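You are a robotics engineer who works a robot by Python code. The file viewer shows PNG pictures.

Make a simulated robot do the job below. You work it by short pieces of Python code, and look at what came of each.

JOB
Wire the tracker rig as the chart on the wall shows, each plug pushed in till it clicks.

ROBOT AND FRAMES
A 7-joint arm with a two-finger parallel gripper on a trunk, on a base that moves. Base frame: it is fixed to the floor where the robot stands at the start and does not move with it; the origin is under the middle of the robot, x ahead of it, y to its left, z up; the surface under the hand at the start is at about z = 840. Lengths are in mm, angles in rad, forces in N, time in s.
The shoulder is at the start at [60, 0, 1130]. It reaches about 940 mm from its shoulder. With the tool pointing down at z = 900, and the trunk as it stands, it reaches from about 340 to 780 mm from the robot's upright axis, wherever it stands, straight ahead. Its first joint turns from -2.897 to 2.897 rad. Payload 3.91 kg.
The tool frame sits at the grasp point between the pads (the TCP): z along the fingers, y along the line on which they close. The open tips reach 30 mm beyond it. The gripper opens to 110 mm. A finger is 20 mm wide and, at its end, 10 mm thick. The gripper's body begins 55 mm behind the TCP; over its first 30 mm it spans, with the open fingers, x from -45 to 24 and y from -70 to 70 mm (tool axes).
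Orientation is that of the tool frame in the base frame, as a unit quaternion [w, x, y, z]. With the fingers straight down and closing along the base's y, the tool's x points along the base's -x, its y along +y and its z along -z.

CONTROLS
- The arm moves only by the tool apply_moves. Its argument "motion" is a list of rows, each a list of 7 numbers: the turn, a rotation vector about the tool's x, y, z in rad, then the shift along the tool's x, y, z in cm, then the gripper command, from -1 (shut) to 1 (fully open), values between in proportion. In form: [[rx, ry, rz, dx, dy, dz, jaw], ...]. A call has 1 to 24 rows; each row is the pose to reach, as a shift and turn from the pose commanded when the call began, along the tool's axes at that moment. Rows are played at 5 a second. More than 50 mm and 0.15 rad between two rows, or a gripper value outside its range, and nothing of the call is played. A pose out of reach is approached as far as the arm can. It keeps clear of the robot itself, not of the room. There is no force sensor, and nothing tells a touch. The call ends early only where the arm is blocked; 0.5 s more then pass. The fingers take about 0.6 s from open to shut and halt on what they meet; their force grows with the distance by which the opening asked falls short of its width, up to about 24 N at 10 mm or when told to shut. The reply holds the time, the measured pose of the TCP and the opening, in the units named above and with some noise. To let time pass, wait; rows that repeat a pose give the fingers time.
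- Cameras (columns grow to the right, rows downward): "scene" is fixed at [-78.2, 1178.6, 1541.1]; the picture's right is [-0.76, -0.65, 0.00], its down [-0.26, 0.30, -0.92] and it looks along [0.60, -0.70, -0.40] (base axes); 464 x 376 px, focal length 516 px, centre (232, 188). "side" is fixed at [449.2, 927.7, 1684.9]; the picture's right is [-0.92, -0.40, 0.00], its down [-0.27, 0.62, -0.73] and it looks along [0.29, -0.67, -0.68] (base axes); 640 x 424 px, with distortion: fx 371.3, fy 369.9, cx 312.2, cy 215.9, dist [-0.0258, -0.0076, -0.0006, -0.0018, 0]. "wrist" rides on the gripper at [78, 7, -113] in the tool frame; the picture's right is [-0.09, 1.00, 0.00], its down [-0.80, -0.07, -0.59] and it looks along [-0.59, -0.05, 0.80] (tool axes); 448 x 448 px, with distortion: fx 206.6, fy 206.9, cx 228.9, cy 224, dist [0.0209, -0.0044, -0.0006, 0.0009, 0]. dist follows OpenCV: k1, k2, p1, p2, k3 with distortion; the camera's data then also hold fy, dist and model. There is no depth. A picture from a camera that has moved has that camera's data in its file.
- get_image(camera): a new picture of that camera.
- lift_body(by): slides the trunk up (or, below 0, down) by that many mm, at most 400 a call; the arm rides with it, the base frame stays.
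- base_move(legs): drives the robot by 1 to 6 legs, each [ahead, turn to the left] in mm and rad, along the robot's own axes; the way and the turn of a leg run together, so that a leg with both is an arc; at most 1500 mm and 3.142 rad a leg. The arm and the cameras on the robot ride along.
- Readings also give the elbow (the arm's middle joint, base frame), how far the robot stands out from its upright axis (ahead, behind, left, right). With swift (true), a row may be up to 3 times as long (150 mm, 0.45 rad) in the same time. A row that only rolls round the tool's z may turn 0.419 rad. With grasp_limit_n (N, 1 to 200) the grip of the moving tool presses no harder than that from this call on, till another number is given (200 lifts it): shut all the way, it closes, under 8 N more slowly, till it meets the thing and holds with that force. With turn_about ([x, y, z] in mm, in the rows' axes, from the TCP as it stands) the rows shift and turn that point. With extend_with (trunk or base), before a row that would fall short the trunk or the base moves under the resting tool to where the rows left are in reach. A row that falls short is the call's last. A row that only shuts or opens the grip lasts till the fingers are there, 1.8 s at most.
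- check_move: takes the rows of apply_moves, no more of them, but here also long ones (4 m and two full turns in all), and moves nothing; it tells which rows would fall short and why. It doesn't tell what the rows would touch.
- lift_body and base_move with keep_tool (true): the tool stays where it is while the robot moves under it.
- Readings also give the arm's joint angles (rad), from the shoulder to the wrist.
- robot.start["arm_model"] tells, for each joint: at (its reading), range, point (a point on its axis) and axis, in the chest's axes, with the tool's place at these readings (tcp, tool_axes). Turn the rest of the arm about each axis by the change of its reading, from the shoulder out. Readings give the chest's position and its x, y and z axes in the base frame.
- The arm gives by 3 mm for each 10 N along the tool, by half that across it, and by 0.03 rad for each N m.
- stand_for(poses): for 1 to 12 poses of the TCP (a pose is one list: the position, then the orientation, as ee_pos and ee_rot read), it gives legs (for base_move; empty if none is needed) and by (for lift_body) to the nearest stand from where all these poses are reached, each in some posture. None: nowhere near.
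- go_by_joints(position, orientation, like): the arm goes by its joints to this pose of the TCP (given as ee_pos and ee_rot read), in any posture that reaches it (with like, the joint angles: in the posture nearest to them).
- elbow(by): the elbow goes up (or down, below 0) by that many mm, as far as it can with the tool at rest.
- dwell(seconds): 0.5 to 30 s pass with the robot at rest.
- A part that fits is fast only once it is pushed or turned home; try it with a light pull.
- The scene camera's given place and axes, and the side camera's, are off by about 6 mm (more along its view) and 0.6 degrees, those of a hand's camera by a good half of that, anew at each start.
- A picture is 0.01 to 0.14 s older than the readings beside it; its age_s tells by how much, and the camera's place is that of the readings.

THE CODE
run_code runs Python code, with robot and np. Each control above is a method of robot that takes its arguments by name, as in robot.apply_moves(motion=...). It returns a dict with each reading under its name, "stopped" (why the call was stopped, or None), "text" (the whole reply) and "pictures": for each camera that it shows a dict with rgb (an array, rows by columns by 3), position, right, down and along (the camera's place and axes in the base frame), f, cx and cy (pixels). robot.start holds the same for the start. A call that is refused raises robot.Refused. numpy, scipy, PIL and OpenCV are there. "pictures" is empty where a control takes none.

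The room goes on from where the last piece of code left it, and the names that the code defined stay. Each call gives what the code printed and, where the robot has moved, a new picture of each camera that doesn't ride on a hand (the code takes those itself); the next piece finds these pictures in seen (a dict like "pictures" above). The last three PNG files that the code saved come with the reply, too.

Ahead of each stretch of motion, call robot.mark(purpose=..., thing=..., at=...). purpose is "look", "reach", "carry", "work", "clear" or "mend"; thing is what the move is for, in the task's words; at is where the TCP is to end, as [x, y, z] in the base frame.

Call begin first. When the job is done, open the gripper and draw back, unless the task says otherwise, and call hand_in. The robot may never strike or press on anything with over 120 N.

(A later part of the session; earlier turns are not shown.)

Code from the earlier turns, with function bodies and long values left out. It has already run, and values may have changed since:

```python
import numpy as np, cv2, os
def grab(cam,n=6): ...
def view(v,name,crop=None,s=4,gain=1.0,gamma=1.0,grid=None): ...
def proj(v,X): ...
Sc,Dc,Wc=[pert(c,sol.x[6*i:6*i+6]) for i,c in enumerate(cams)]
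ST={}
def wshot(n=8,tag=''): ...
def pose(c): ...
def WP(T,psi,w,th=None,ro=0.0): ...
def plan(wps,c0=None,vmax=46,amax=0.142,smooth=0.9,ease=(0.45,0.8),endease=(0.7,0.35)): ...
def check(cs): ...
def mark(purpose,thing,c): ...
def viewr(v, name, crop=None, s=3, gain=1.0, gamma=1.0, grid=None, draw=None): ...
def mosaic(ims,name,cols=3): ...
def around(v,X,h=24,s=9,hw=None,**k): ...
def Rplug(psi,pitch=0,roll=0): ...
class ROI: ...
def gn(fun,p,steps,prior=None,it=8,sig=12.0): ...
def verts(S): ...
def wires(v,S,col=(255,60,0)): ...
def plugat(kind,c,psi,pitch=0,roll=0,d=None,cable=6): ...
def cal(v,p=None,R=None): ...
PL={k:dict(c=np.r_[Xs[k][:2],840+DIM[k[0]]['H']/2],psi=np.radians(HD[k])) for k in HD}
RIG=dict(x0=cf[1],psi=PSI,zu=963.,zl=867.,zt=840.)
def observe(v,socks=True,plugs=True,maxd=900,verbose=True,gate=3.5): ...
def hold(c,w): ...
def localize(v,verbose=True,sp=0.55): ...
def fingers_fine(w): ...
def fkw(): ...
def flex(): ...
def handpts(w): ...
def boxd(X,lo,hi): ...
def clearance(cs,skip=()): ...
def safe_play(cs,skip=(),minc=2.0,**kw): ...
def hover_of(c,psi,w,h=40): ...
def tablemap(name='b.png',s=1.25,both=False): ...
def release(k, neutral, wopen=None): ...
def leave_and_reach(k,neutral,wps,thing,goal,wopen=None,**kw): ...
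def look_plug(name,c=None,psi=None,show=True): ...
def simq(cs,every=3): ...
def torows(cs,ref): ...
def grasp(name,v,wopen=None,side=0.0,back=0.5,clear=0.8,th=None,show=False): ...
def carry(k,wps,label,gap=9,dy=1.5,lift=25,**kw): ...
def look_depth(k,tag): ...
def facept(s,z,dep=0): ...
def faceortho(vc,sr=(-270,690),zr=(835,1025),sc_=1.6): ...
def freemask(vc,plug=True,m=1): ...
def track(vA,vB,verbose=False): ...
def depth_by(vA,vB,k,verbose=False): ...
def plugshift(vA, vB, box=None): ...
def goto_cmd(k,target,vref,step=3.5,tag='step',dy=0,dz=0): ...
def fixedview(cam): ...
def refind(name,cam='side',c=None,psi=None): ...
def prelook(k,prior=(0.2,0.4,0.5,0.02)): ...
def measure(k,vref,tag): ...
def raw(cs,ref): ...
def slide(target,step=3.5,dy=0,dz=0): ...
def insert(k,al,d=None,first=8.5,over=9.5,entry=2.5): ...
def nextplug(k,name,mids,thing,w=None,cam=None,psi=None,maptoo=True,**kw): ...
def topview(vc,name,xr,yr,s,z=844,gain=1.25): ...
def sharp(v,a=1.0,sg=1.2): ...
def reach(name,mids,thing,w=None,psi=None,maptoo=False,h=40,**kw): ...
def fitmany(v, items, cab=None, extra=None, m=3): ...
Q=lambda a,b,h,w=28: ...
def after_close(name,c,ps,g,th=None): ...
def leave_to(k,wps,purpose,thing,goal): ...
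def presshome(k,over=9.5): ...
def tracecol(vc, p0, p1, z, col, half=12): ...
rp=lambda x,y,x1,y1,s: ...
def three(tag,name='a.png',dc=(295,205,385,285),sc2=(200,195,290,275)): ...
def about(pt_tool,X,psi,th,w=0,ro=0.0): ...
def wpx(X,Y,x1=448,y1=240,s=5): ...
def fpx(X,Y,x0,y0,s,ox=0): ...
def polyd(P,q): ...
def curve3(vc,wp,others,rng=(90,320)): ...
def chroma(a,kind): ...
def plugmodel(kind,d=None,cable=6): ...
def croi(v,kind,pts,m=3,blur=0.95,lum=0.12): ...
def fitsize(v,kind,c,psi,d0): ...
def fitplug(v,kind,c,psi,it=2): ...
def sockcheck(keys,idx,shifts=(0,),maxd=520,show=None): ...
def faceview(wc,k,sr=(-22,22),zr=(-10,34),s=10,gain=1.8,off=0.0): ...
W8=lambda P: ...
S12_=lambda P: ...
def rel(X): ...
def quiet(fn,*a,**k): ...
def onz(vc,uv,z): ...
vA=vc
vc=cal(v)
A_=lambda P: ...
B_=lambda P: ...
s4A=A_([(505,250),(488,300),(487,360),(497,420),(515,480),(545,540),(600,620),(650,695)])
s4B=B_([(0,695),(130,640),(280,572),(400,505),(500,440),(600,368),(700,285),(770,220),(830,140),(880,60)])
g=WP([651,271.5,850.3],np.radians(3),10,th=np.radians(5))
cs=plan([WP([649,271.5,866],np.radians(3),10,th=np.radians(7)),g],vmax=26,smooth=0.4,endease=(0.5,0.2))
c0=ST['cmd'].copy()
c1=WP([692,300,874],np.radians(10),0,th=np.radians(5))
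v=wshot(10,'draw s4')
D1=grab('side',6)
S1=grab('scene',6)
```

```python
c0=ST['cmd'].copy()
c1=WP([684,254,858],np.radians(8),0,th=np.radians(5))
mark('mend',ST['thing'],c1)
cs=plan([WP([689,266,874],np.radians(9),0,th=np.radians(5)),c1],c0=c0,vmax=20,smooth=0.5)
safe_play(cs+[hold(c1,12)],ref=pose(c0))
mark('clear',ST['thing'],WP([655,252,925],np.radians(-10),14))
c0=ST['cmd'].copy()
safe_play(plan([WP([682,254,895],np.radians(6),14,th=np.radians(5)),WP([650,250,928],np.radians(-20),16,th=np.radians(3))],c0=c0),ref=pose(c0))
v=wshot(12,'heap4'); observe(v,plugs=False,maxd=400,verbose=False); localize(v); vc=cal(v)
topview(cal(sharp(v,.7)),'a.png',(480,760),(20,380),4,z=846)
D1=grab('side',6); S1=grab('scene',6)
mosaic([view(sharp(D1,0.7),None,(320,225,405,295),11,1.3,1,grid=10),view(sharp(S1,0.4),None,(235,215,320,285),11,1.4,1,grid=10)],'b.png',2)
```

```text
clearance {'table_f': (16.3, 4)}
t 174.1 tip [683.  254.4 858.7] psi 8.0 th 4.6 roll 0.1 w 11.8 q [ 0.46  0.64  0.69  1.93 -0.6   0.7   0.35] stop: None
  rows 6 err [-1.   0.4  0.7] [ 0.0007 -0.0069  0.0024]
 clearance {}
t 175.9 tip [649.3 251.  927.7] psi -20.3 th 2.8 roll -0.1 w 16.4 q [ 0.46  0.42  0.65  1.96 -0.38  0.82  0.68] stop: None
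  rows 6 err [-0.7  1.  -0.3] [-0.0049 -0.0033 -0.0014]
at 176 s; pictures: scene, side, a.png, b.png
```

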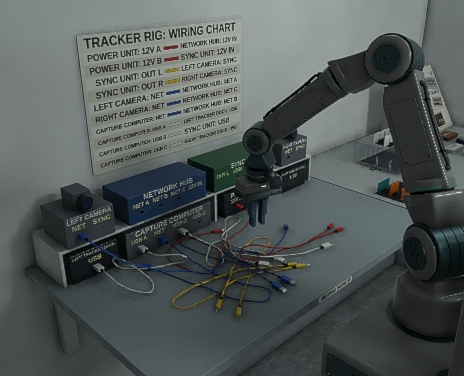

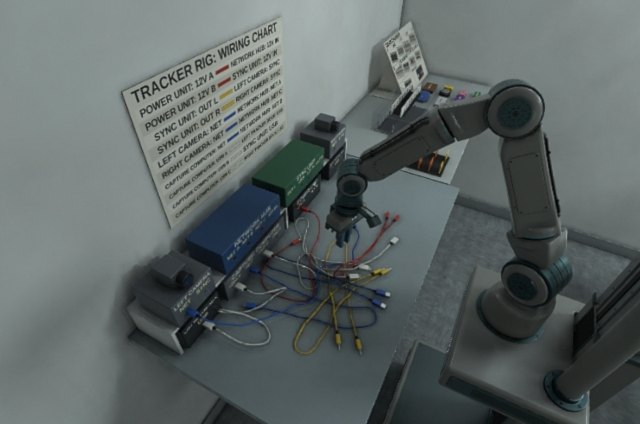

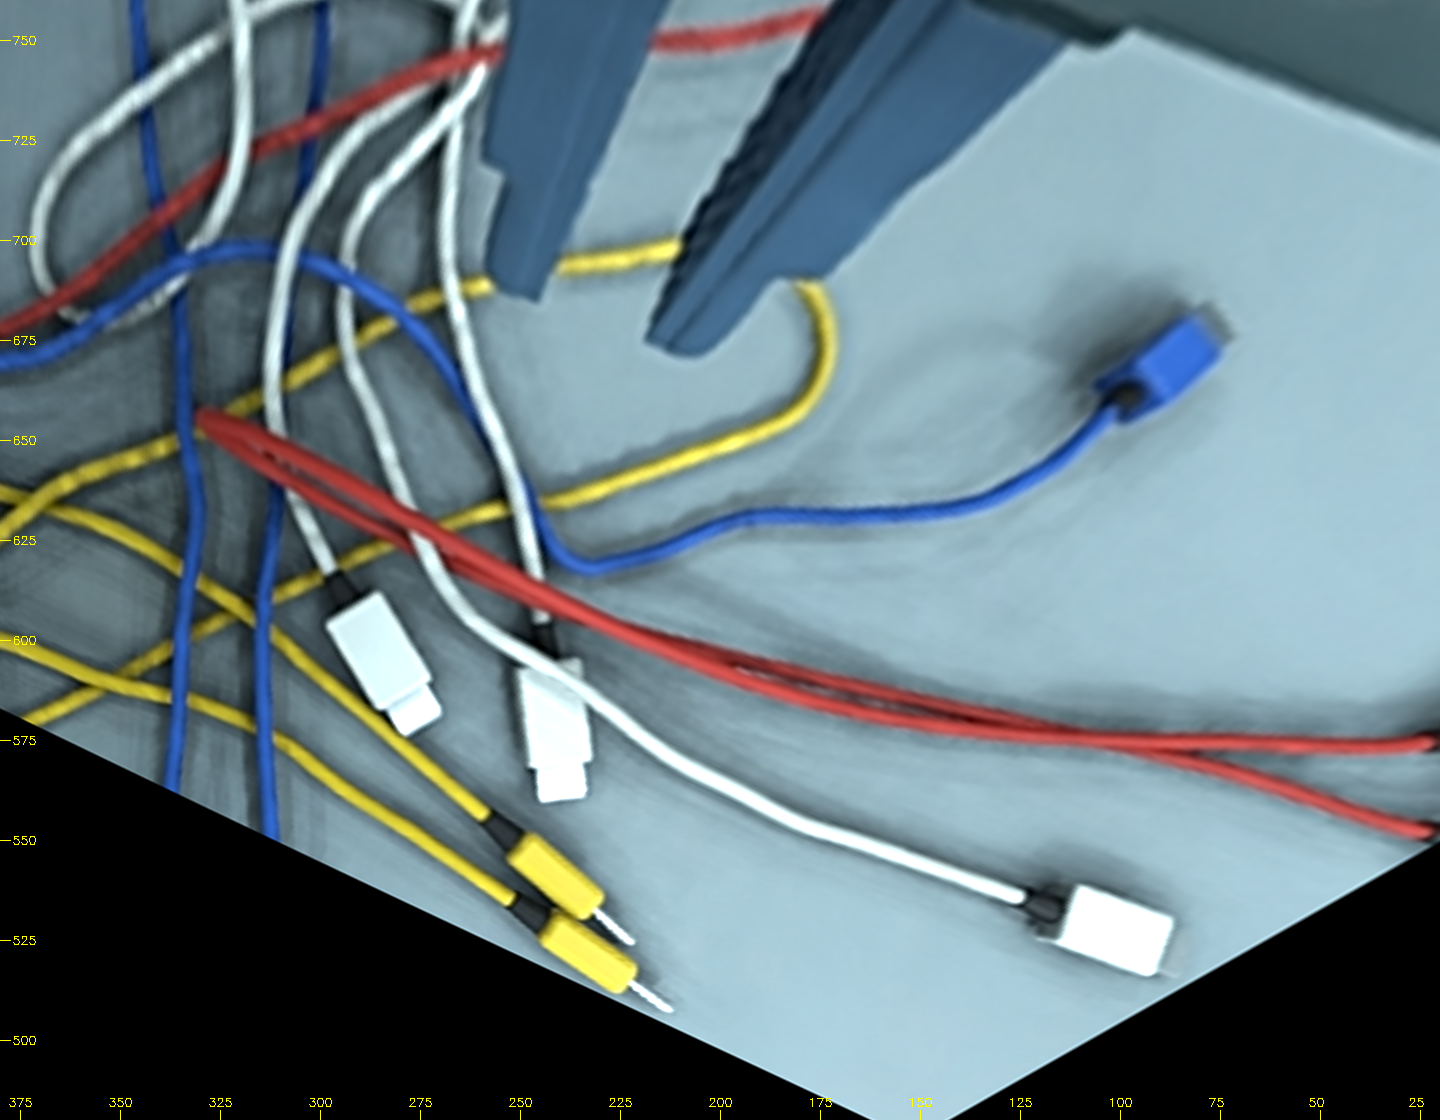

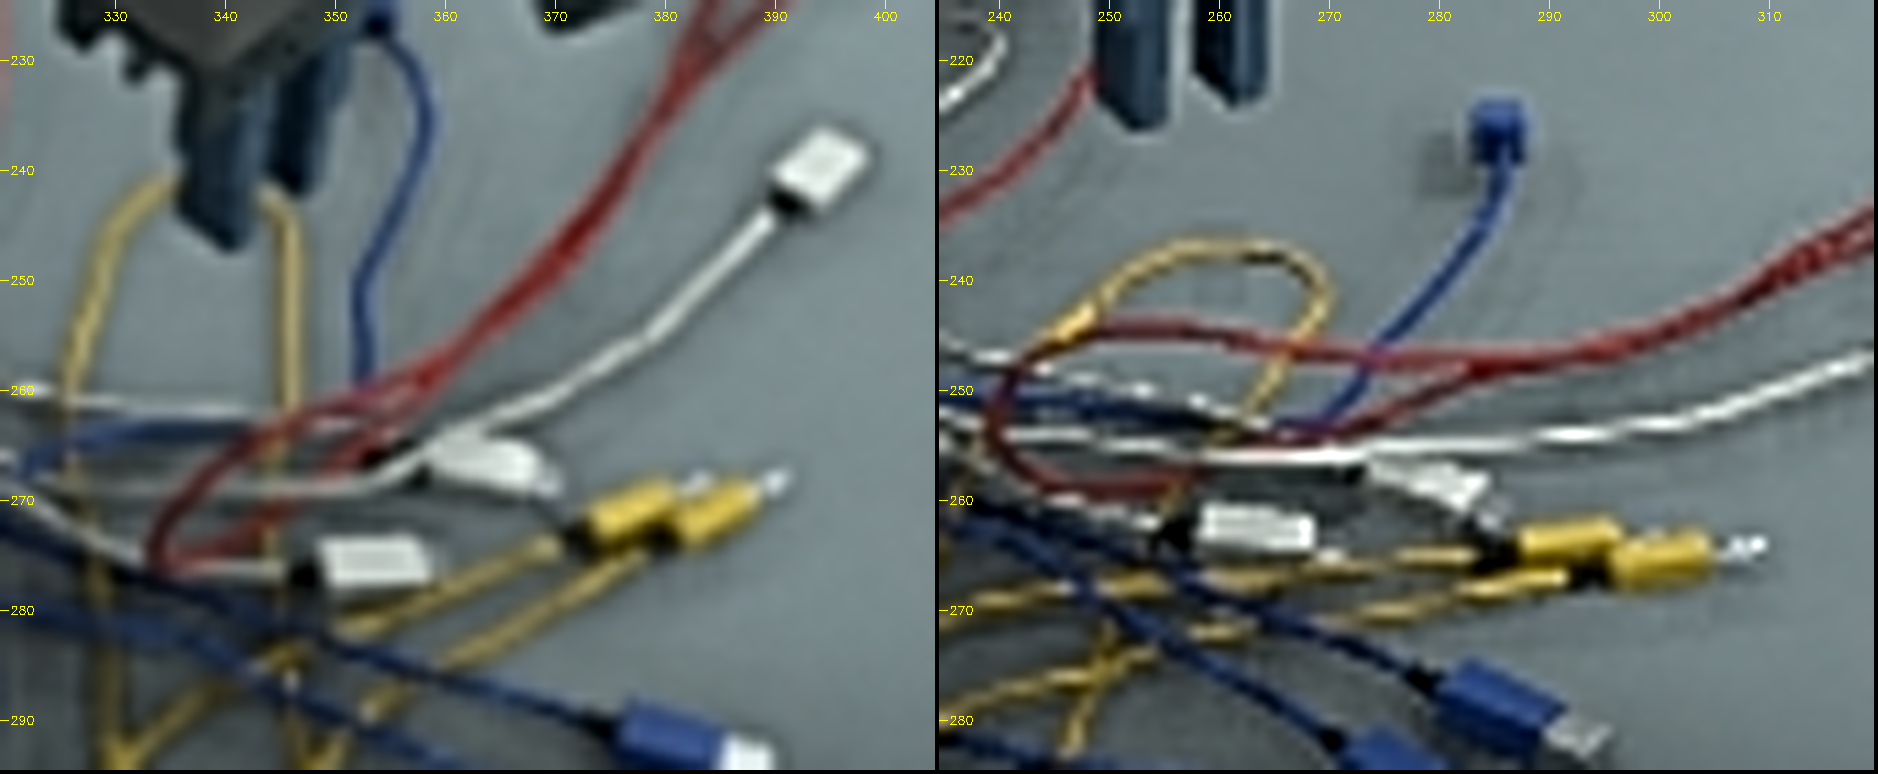

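```python
def top2w(X,Y,xr=(480,760),yr=(20,380),s=4,z=846): return proj(vc,np.array([xr[1]-Y/s,yr[1]-X/s,z]))
D_=lambda P:[fpx(*p,320,225,11) for p in P]; S_=lambda P:[fpx(*p,235,215,11,938) for p in P]
print('W3b'); W3e=curve3(vc,[top2w(*p) for p in [(440,578),(500,645),(600,712),(700,772),(800,822),(900,857),(1015,895)]],[(Dc,D_([(250,487),(360,482),(430,445),(540,403),(650,340),(710,275),(775,210)])),(Sc,S_([(1210,455),(1350,453),(1500,442),(1650,423),(1760,392),(1870,358)]))],rng=(150,300))
print('R2far'); R2f=curve3(vc,[top2w(*p) for p in [(260,440),(400,513),(550,597),(700,660),(800,695),(900,718),(1000,732)]],[(Dc,D_([(158,545),(190,490),(250,430),(340,395),(430,355),(520,290),(580,215),(640,130),(690,60)])),(Sc,S_([(995,430),(1030,365),(1100,328),(1200,335),(1330,352),(1480,362),(1620,345),(1740,295),(1870,215)]))],rng=(130,300))
print('R2near'); R2n=curve3(vc,[top2w(*p) for p in [(300,483),(450,555),(600,625),(700,652),(800,680),(900,702),(1000,722)]],[(Dc,D_([(165,560),(250,520),(340,455),(420,385),(500,315),(580,235),(640,130)])),(Sc,S_([(1020,465),(1090,492),(1180,480),(1300,443),(1400,402),(1490,370),(1620,345),(1740,305)]))],rng=(130,300))
```

```text
W3b
[229. 118.] [613.9 270.8 854.2] [0. 0.] [np.float64(854.0), np.float64(854.0)]
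[207. 107.] [597.7 256.4 854.5] [0.5 0.1] [np.float64(858.0), np.float64(854.0)]
[175. 102.] [581.7 231.5 851.4] [0.1 0.1] [np.float64(852.0), np.float64(851.0)]
[143.  98.] [567.  205.8 848.1] [0.3 0. ] [np.float64(845.0), np.float64(848.0)]
[112.  97.] [554.4 179.6 845.1] [0.6 0.2] [np.float64(839.0), np.float64(846.0)]
[ 84. 100.] [545.6 154.4 845. ] [0.1 0. ] [np.float64(843.0), np.float64(845.0)]
[ 54. 104.] [536.  125.1 844.4] [0.  0.1] [np.float64(844.0), np.float64(844.0)]
R2far
[284. 131.] [632.8 309.7 894.6] [0.6 0.2] [np.float64(908.0), np.float64(894.0)]
[245. 129.] [619.9 282.2 889.7] [0.9 0.3] [np.float64(896.0), np.float64(889.0)]
[202. 126.] [605.4 249.2 876.5] [0.8 0.4] [np.float64(883.0), np.float64(876.0)]
[162. 128.] [593.4 210.9 861.2] [0.9 0.2] [np.float64(871.0), np.float64(860.0)]
[136. 130.] [585.7 184.4 854.8] [1.  0.3] [np.float64(871.0), np.float64(854.0)]
[113. 136.] [580.4 157.  849.2] [1.4 0.4] [np.float64(874.0), np.float64(847.0)]
[ 92. 143.] [577.  130.9 847.3] [1.3 0.3] [np.float64(872.0), np.float64(846.0)]
R2near
[272. 125.] [637.  304.5 853.3] [0.8 0.2] [np.float64(860.0), np.float64(852.0)]
[230. 125.] [620.9 267.7 847.8] [0.4 0.3] [np.float64(853.0), np.float64(847.0)]
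[188. 125.] [602.7 232.  853.3] [0.7 0.2] [np.float64(862.0), np.float64(852.0)]
[163. 130.] [596.2 207.7 853. ] [0.1 0.1] [np.float64(852.0), np.float64(853.0)]
[139. 134.] [589.7 181.8 849.6] [0.3 0. ] [np.float64(845.0), np.float64(850.0)]
[116. 140.] [584.7 153.4 843.4] [0.5 0.1] [np.float64(834.0), np.float64(844.0)]
[ 94. 146.] [579.7 126.8 841.7] [0.3 0.1] [np.float64(849.0), np.float64(842.0)]
at 176 s; pictures: none, as the robot has not moved
```

```python
ST['thing']='red and white cords lying across the white plugs'
ps=np.radians(-106); g=WP([567,165,843.0],ps,52,th=np.radians(5))
mark('mend',ST['thing'],g)
cs=plan([WP([610,205,915],np.radians(-70),40,th=np.radians(4)),WP([569,168,880],ps,52,th=np.radians(5)),g],smooth=0.6,endease=(0.5,0.2),c0=ST['cmd'])
safe_play(cs+[g,hold(g,0)],ref=pose(ST['cmd']))
v=wshot(10,'pinch3'); viewr(sharp(v,.7),'a.png',(110,20,340,260),s=4.5,gain=1.2,gamma=0.9,grid=20)
```

```text
clearance {'table_f': (1.3, 13)}
t 179.8 tip [566.8 165.8 844.1] psi -106.2 th 5.0 roll -0.3 w 6.0 q [ 0.3   0.42  0.22  2.22 -0.34  0.55  1.97] stop: None
  rows 16 err [-0.2  0.8  1.1] [-0.0036 -0.0009 -0.0048]
at 180 s; pictures: scene, side, a.png
```

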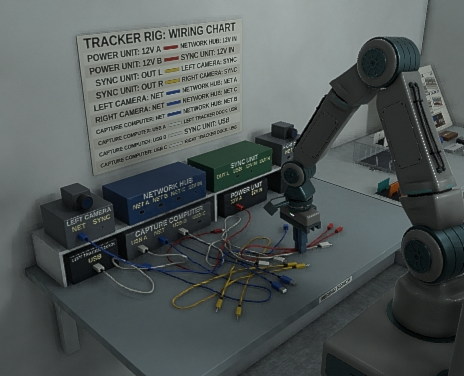

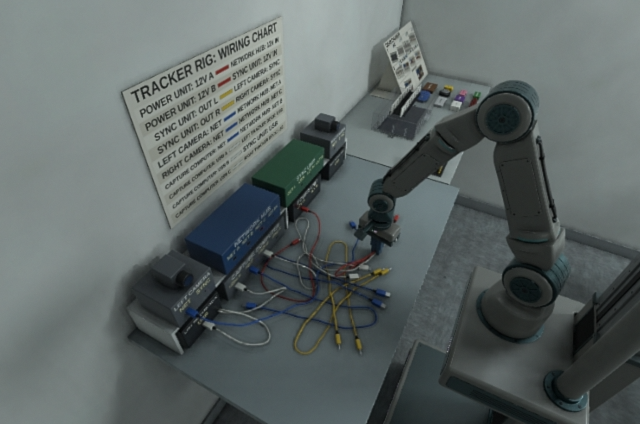

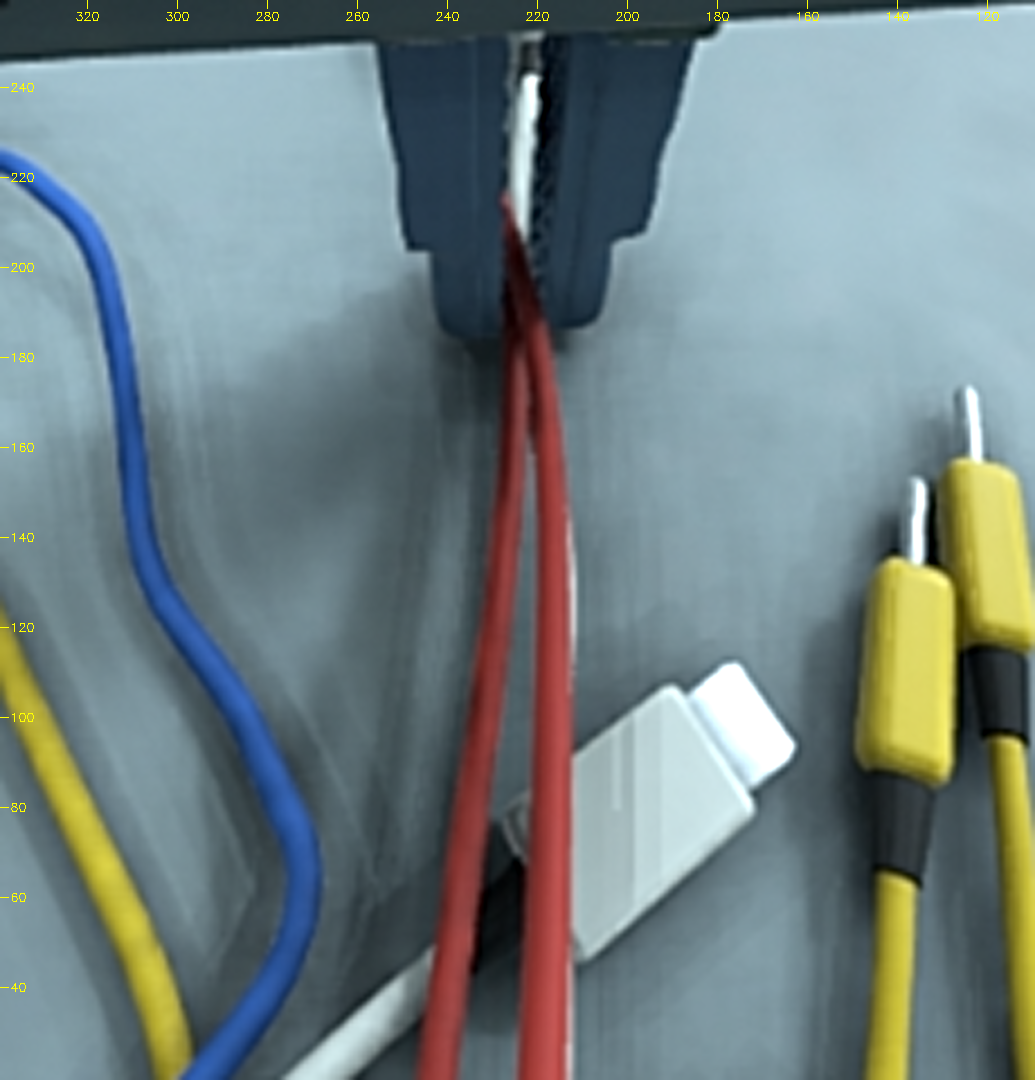

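```python
c0=ST['cmd'].copy()
c1=WP([506,248,872],np.radians(-104),0,th=np.radians(-2))
mark('mend',ST['thing'],WP([506,248,858],np.radians(-104),0))
safe_play(plan([WP([564,170,880],ps,0,th=np.radians(-2)),WP([530,210,888],np.radians(-105),0,th=np.radians(-4)),c1],c0=c0,vmax=24,smooth=0.7),ref=pose(c0))
v=wshot(10,'swing3'); viewr(sharp(v,.7),'a.png',(110,0,448,260),s=4,gain=1.2,gamma=0.9,grid=20)
D1=grab('side',6); S1=grab('scene',6)
mosaic([view(sharp(D1,0.7),None,(320,235,410,310),10,1.3,1,grid=10),view(sharp(S1,0.4),None,(235,220,325,295),10,1.4,1,grid=10)],'b.png',2)
```

```text
clearance {'table_f': (10.7, 0)}
t 181.9 tip [504.8 250.3 872.9] psi -104.2 th -2.4 roll -0.0 w 6.0 q [ 0.35  0.21  0.4   2.44 -0.09  0.51  1.87] stop: None
  rows 8 err [-1.2  2.3  0.9] [-0.0038 -0.0063 -0.0009]
at 182 s; pictures: scene, side, a.png, b.png
```

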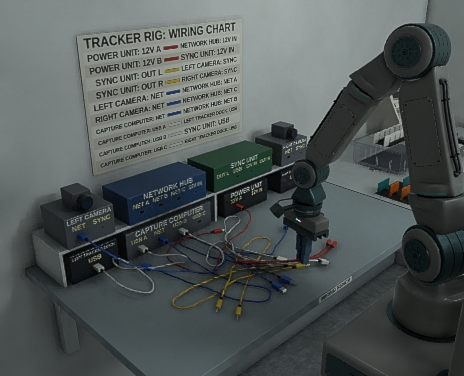

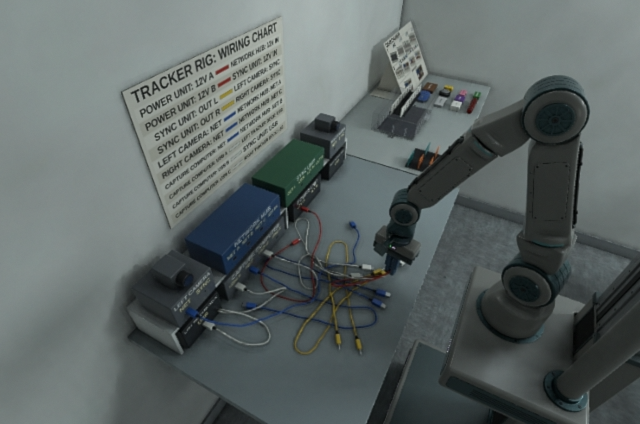

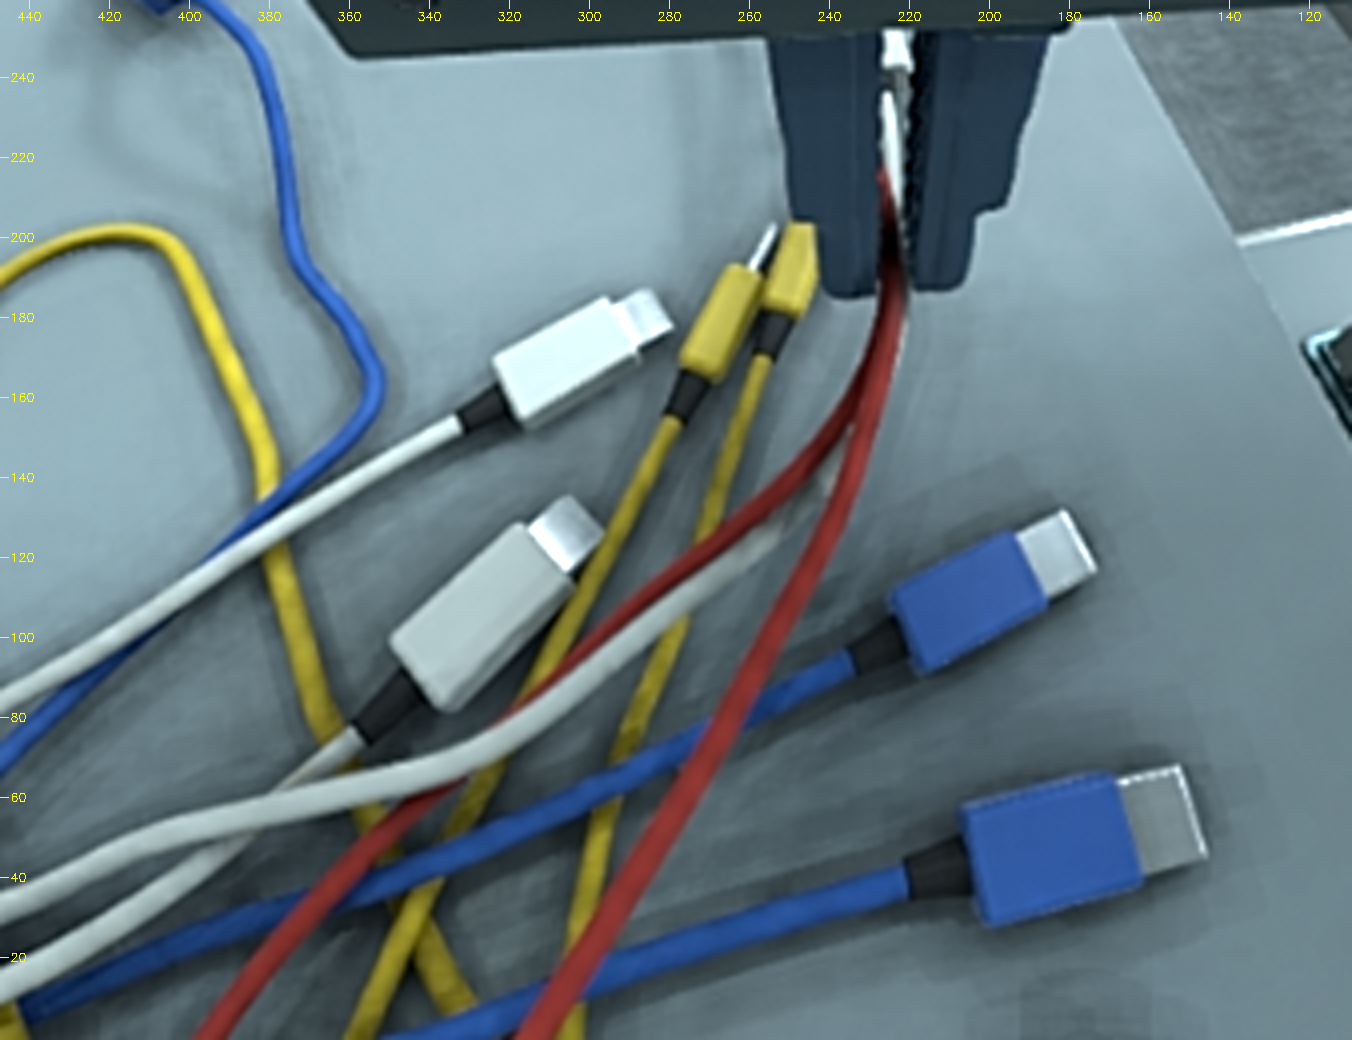

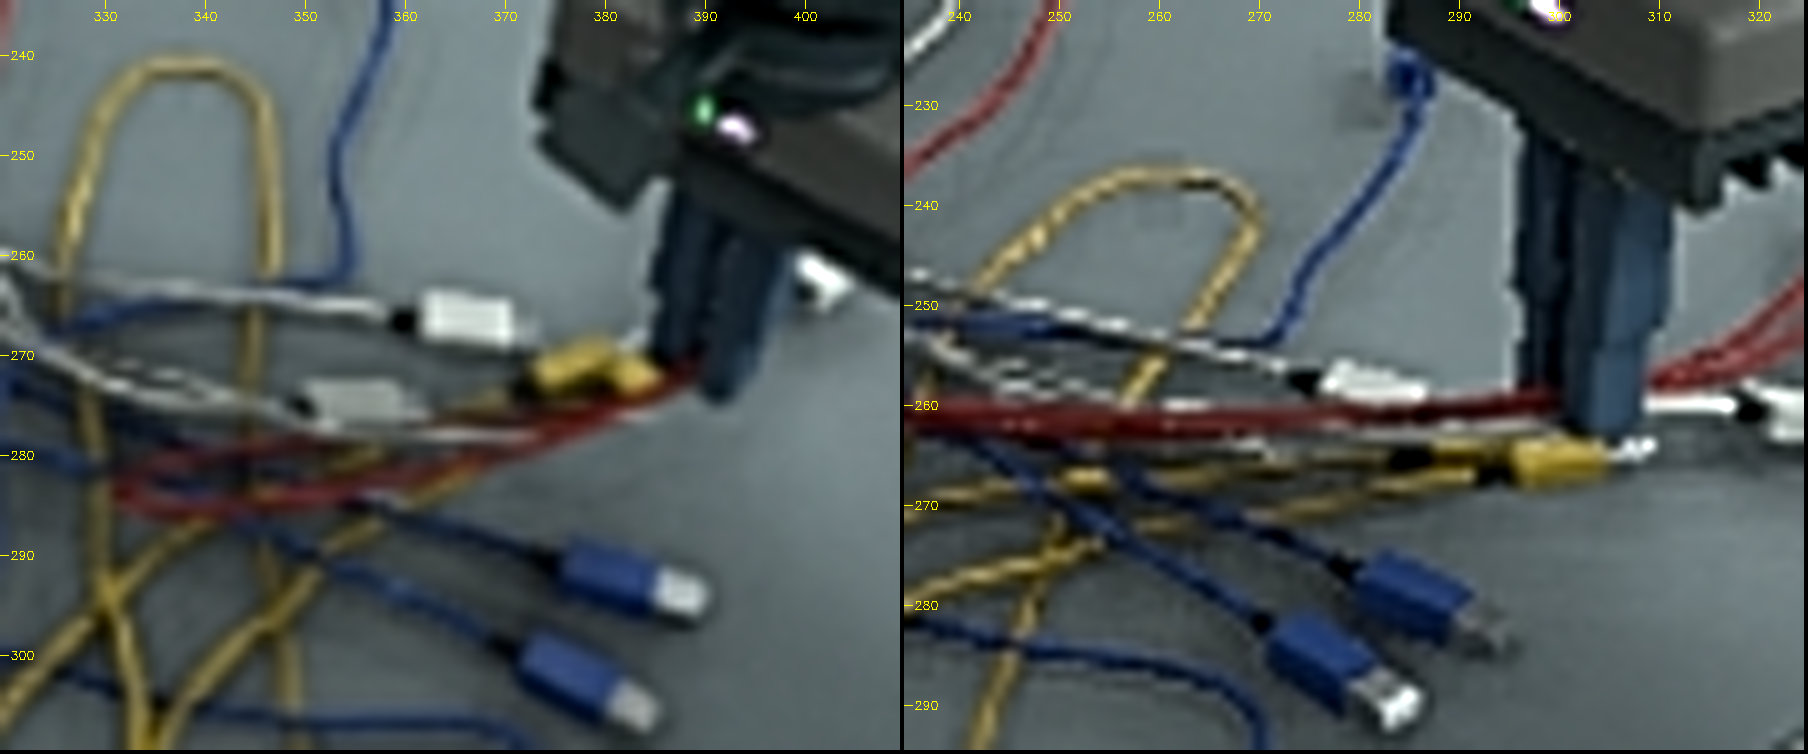

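```python
c0=ST['cmd'].copy()
c1=WP([500,212,866],np.radians(-88),0,th=np.radians(-2))
mark('mend',ST['thing'],c1)
safe_play(plan([c1],c0=c0,vmax=16,amax=0.08),ref=pose(c0))
v=wshot(10,'swing3'); viewr(sharp(v,.7),'a.png',(110,0,448,260),s=4,gain=1.2,gamma=0.9,grid=20)
D1=grab('side',6); S1=grab('scene',6)
mosaic([view(sharp(D1,0.7),None,(320,235,410,310),10,1.3,1,grid=10),view(sharp(S1,0.4),None,(235,220,325,295),10,1.4,1,grid=10)],'b.png',2)
```

```text
clearance {}
t 183.9 tip [499.5 213.  866.8] psi -88.1 th -2.2 roll -0.2 w 5.6 q [ 0.48  0.23  0.42  2.44 -0.13  0.5   1.5 ] stop: None
  rows 6 err [-0.5  1.   0.8] [-0.0009 -0.0033 -0.0036]
at 184 s; pictures: scene, side, a.png, b.png
```

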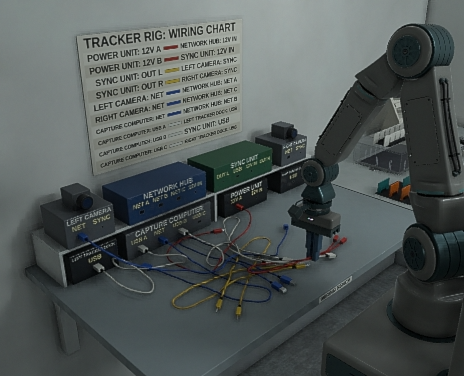

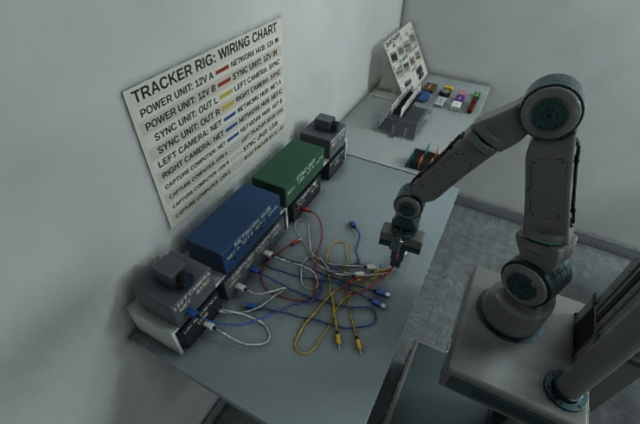

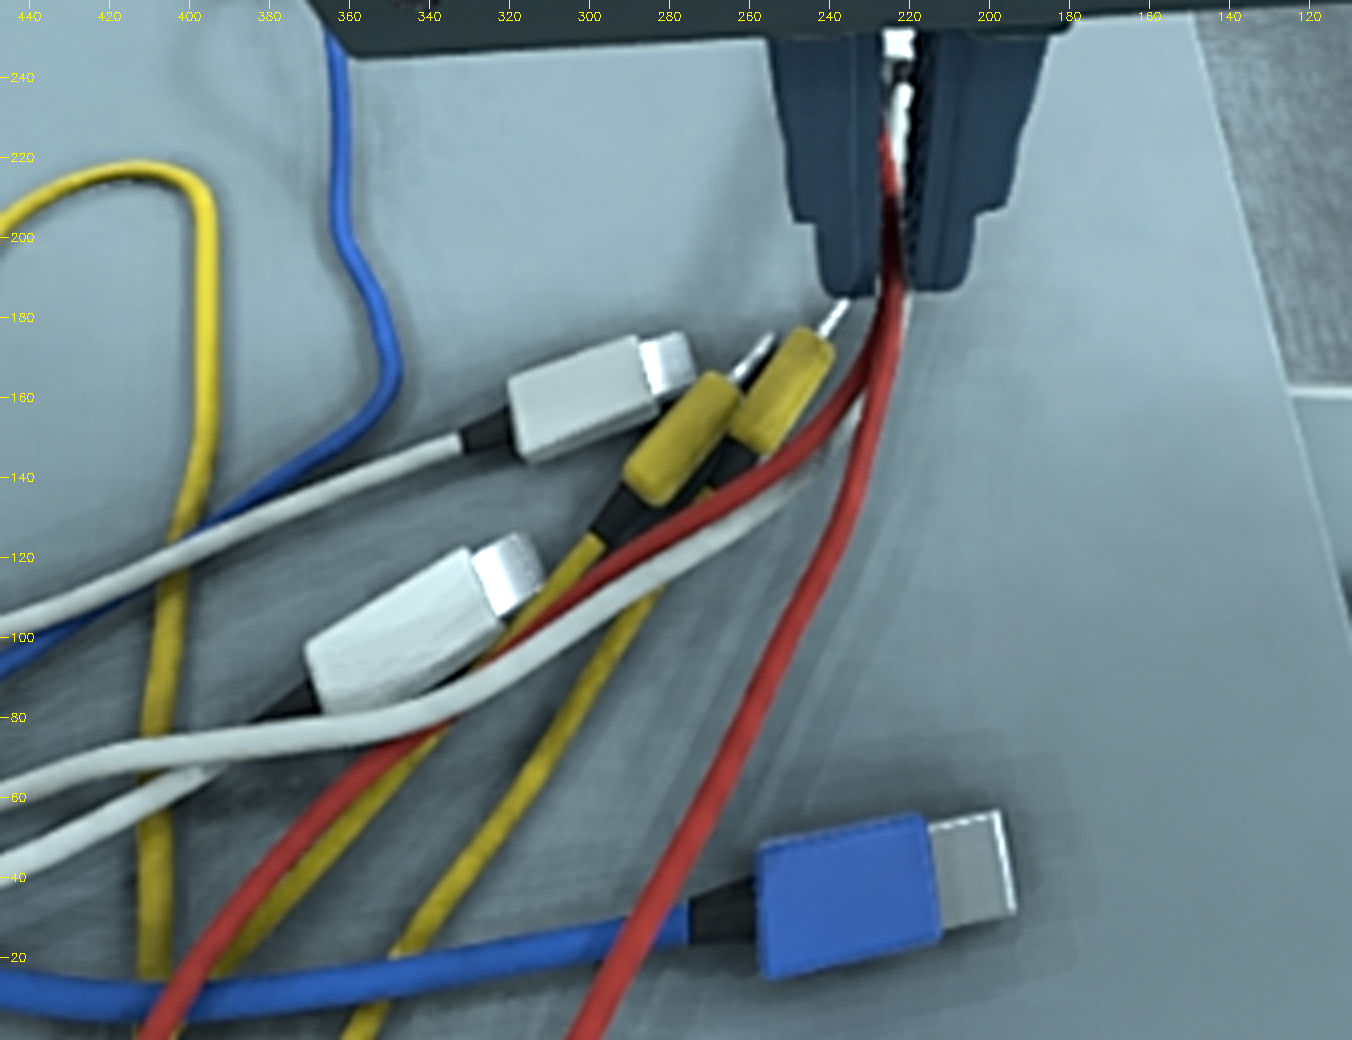

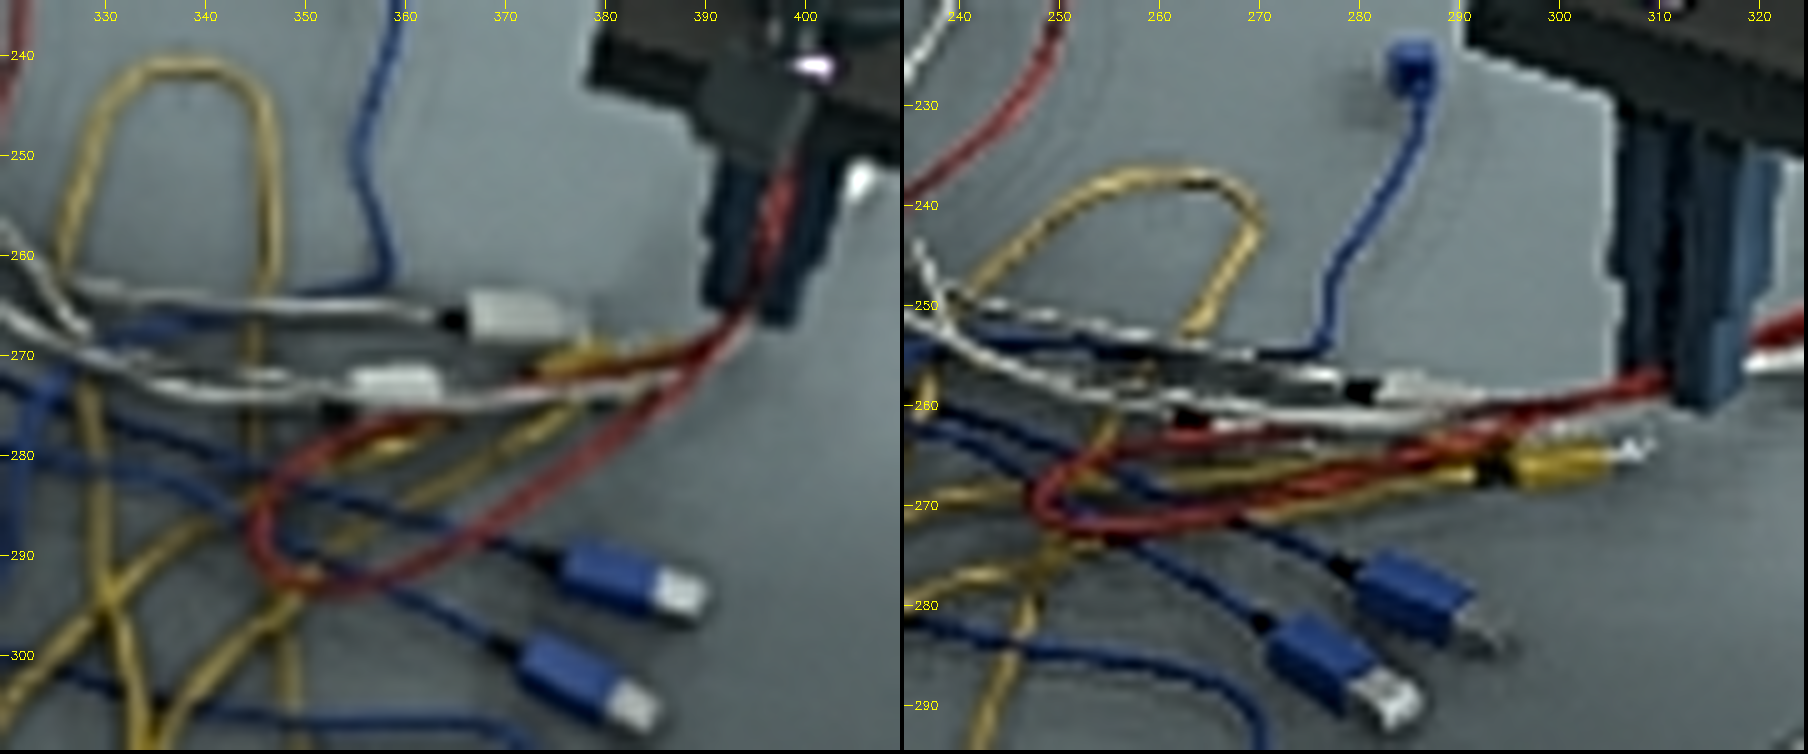

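```python
c0=ST['cmd'].copy()
c1=WP([500,226,855],np.radians(-94),0,th=np.radians(0))
mark('mend',ST['thing'],c1)
safe_play(plan([c1],c0=c0,vmax=16,amax=0.08)+[hold(c1,18)],ref=pose(c0))
c0=ST['cmd'].copy(); ST['thing']='white cable plug for CAPTURE COMPUTER USB C'
PL['W2b']=dict(c=np.r_[568,238,RIG['zt']+4.65],psi=np.radians(-166))
h=hover_of(PL['W2b']['c'],PL['W2b']['psi'],22,h=42)
cs=plan([WP([503,227,888],np.radians(-100),20,th=np.radians(4)),h],c0=c0)
print(check(cs))
```

```text
clearance {'table_f': (14.2, 3)}
t 185.0 tip [499.3 227.5 855. ] psi -94.3 th -0.2 roll -0.0 w 17.7 q [ 0.35  0.26  0.36  2.45 -0.2   0.46  1.74] stop: None
  rows 4 err [-0.7  1.5  0. ] [-0.0052 -0.0028 -0.0001]
every row is in reach
at 185 s; pictures: scene, side
```

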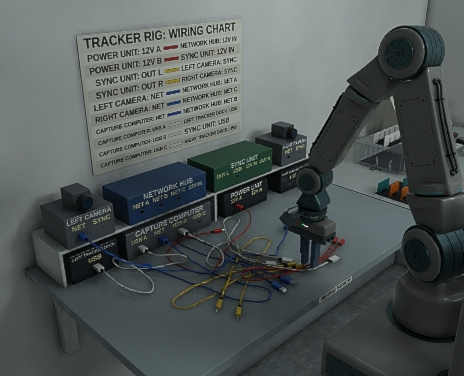

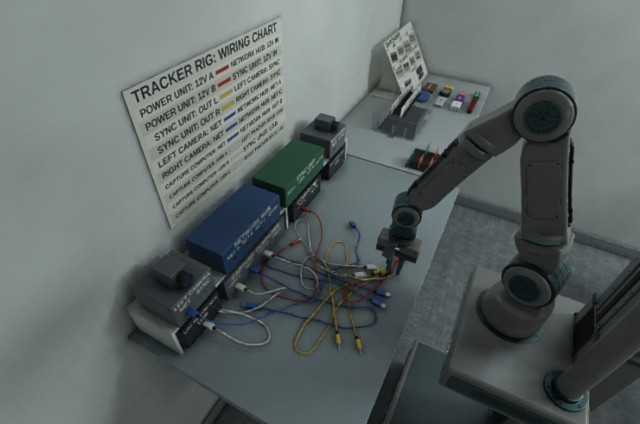

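```python
mark('reach',ST['thing'],WP(PL['W2b']['c'],PL['W2b']['psi'],22))
safe_play(cs,ref=pose(c0))
v=look_plug('W2b'); vc=cal(v)
topview(cal(sharp(v,.7)),'b.png',(440,680),(110,370),4,z=846)
tablemap('c.png',s=1.2)
```

```text
clearance {}
t 187.8 tip [576.9 242.2 889.2] psi -166.1 th 30.0 roll 0.1 w 21.5 q [-0.12  0.58 -0.02  1.83 -0.1   1.25  2.98] stop: None
  rows 12 err [-0.8  1.7  0.4] [-0.0012  0.0002  0.0012]
W2b [560.3 231.6 845.5] psi -159.4 e 20.8 moved [-7.7 -6.4  0. ] socket obs 0
at 188 s; pictures: scene, side, a.png, b.png, c.png
```

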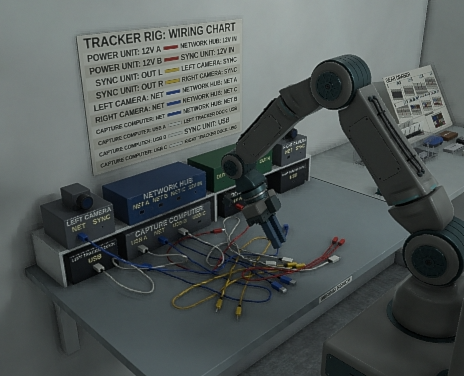

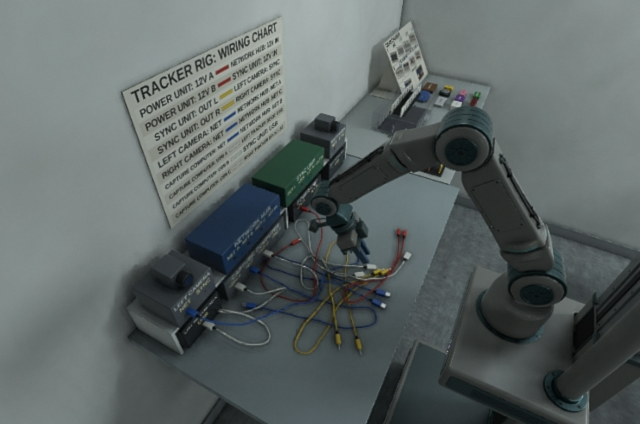

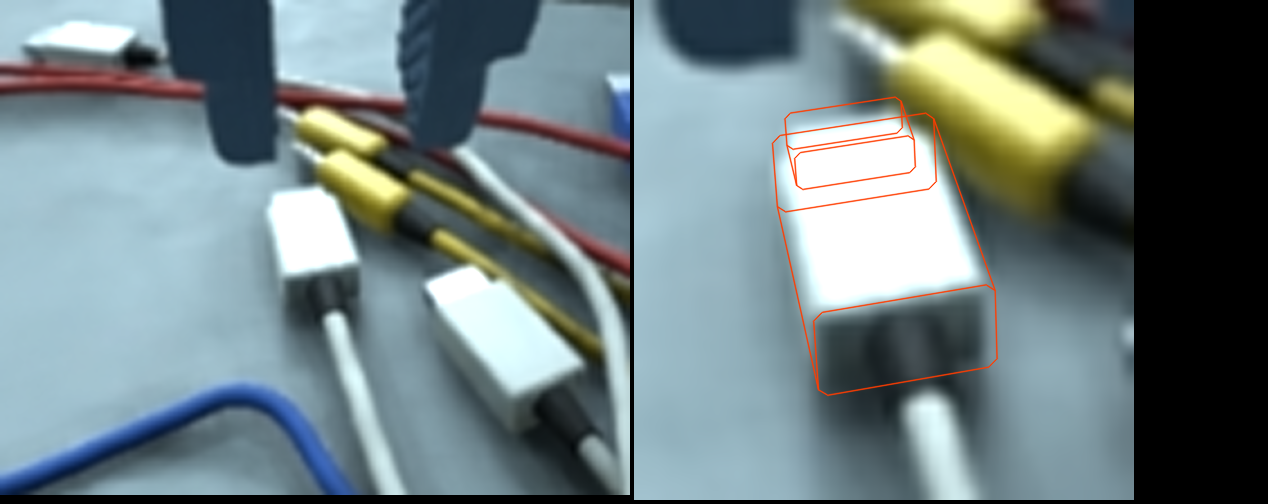

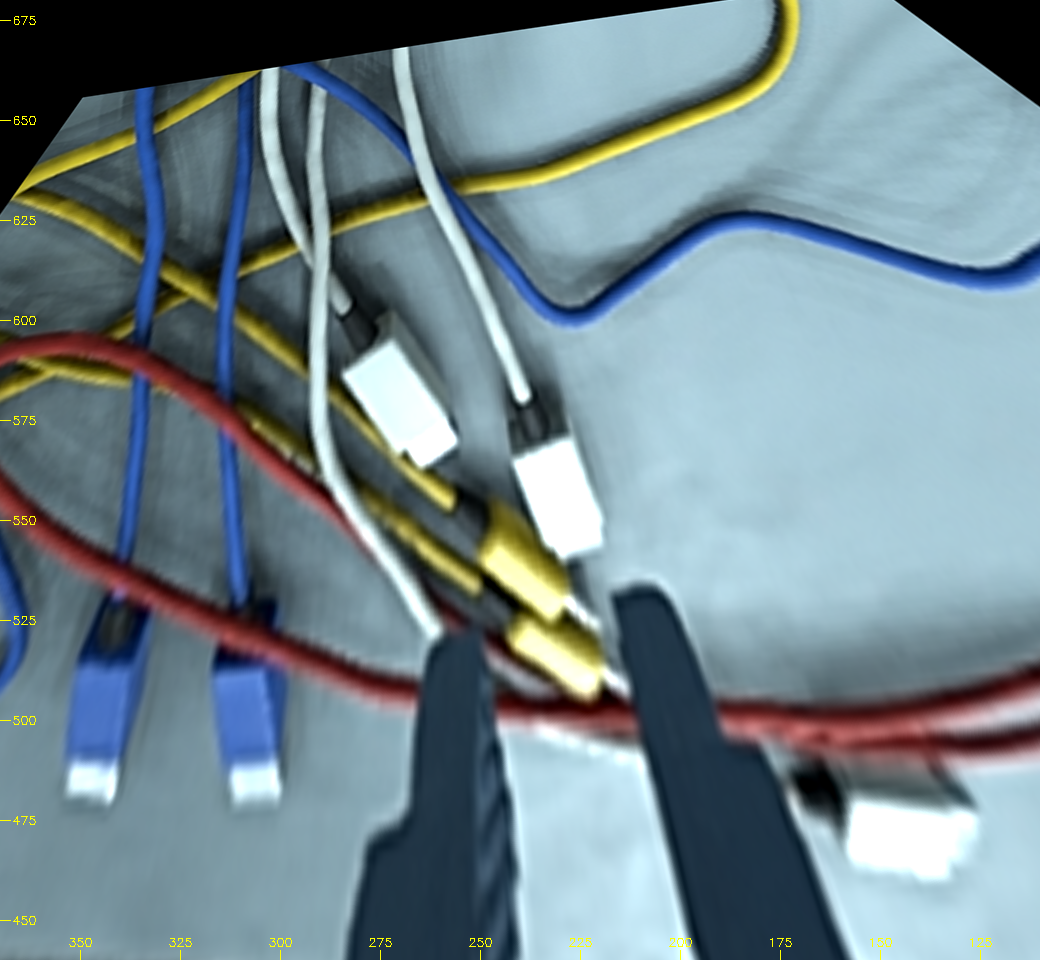

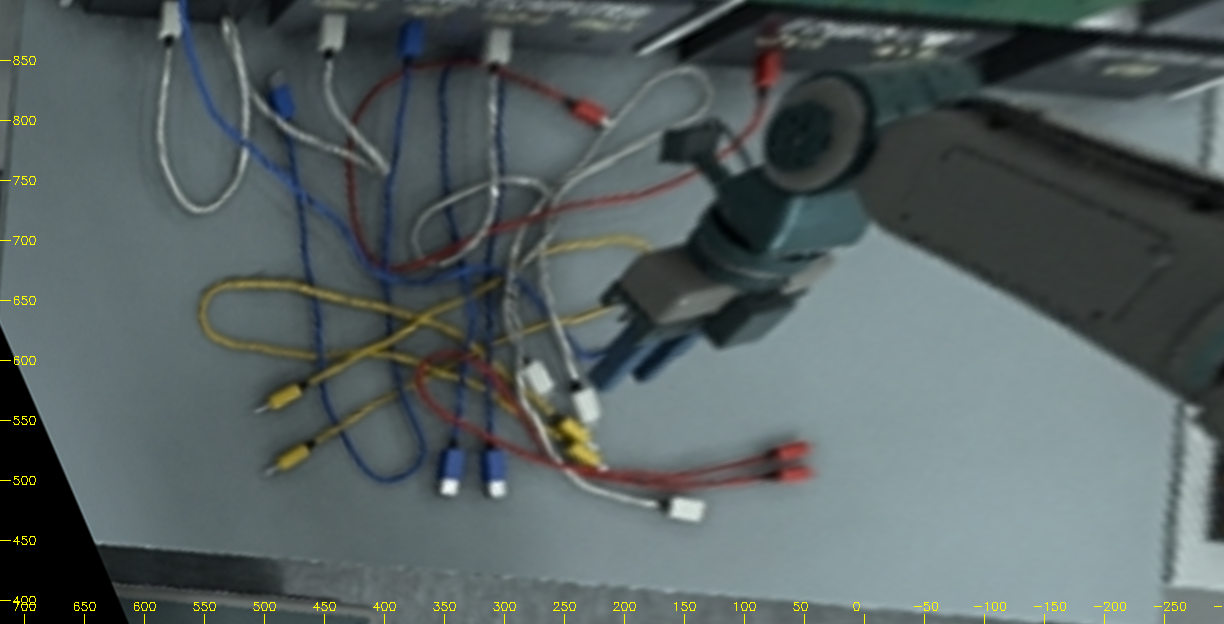

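```python
def restz(kind,pitch,roll):
    R=Rplug(0,pitch,roll); return -min((verts(plugmodel(kind,cable=0)[:2])@R.T)[:,2])
def fit6(vs,kind,c,psi,pitch=0.0,roll=0.0,prior=(6,6,.3,.25,.3),chrom=False):
    mk=lambda p:plugat(kind,[p[0],p[1],RIG['zt']+restz(kind,p[3],p[4])],p[2],p[3],p[4],cable=5)
    p=np.r_[c[:2],psi,pitch,roll]
    for it in range(2):
        ros=[(croi(v_,kind,verts(mk(p)[:3]),m=3) if chrom else ROI(v_,verts(mk(p)[:3]),m=3 if it==0 else 2,blur=1.2 if it==0 else 0.85)) for v_ in vs]
        p,e,sd=gn(lambda p:np.concatenate([ro.resid(mk(p),ao=not chrom) for ro in ros]),p,[.4,.4,.025,.03,.04],prior,it=12)
    cc=np.r_[p[:2],RIG['zt']+restz(kind,p[3],p[4])]; print(np.round(cc,1),'psi/pitch/roll',np.round(np.degrees(p[2:]),1),'e %.1f'%e,np.round(sd,2))
    return cc,p[2],p[3],p[4],mk(p)
vS=fixedview('scene'); vD=fixedview('side')
ims=[]
for p0 in (0.0,-0.2):
    cc,ps,pt,rl,M_=fit6([vc],'W',PL['W2b']['c']+[2,1,0],PL['W2b']['psi'],p0); ims.append(around(vc,cc,25,9,gain=1.0,draw=wires(vc,M_)))
ims.append(around(vc,cc,25,9,gain=1.0))
ims.append(view(sharp(vS,.4),None,(270,248,300,270),16,1.2)); 
c2,ps2,pt2,rl2,M2=fit6([vc],'W',np.r_[585,272,0],np.radians(-150),-0.1); ims.append(around(vc,c2,25,9,gain=1.0,draw=wires(vc,M2)))
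mosaic(ims,'a.png',3)
```

```text
[563.2 231.9 846.5] psi/pitch/roll [-159.1   -4.4   -0.2] e 18.6 [0.13 0.08 0.   0.   0.01]
[563.2 232.3 846.5] psi/pitch/roll [-1.599e+02 -4.600e+00  1.000e-01] e 18.0 [0.12 0.06 0.   0.   0.01]
[585.2 271.7 846.3] psi/pitch/roll [-146.8   -2.9    1.1] e 15.2 [0.06 0.04 0.   0.   0.01]
at 188 s; pictures: a.png
```

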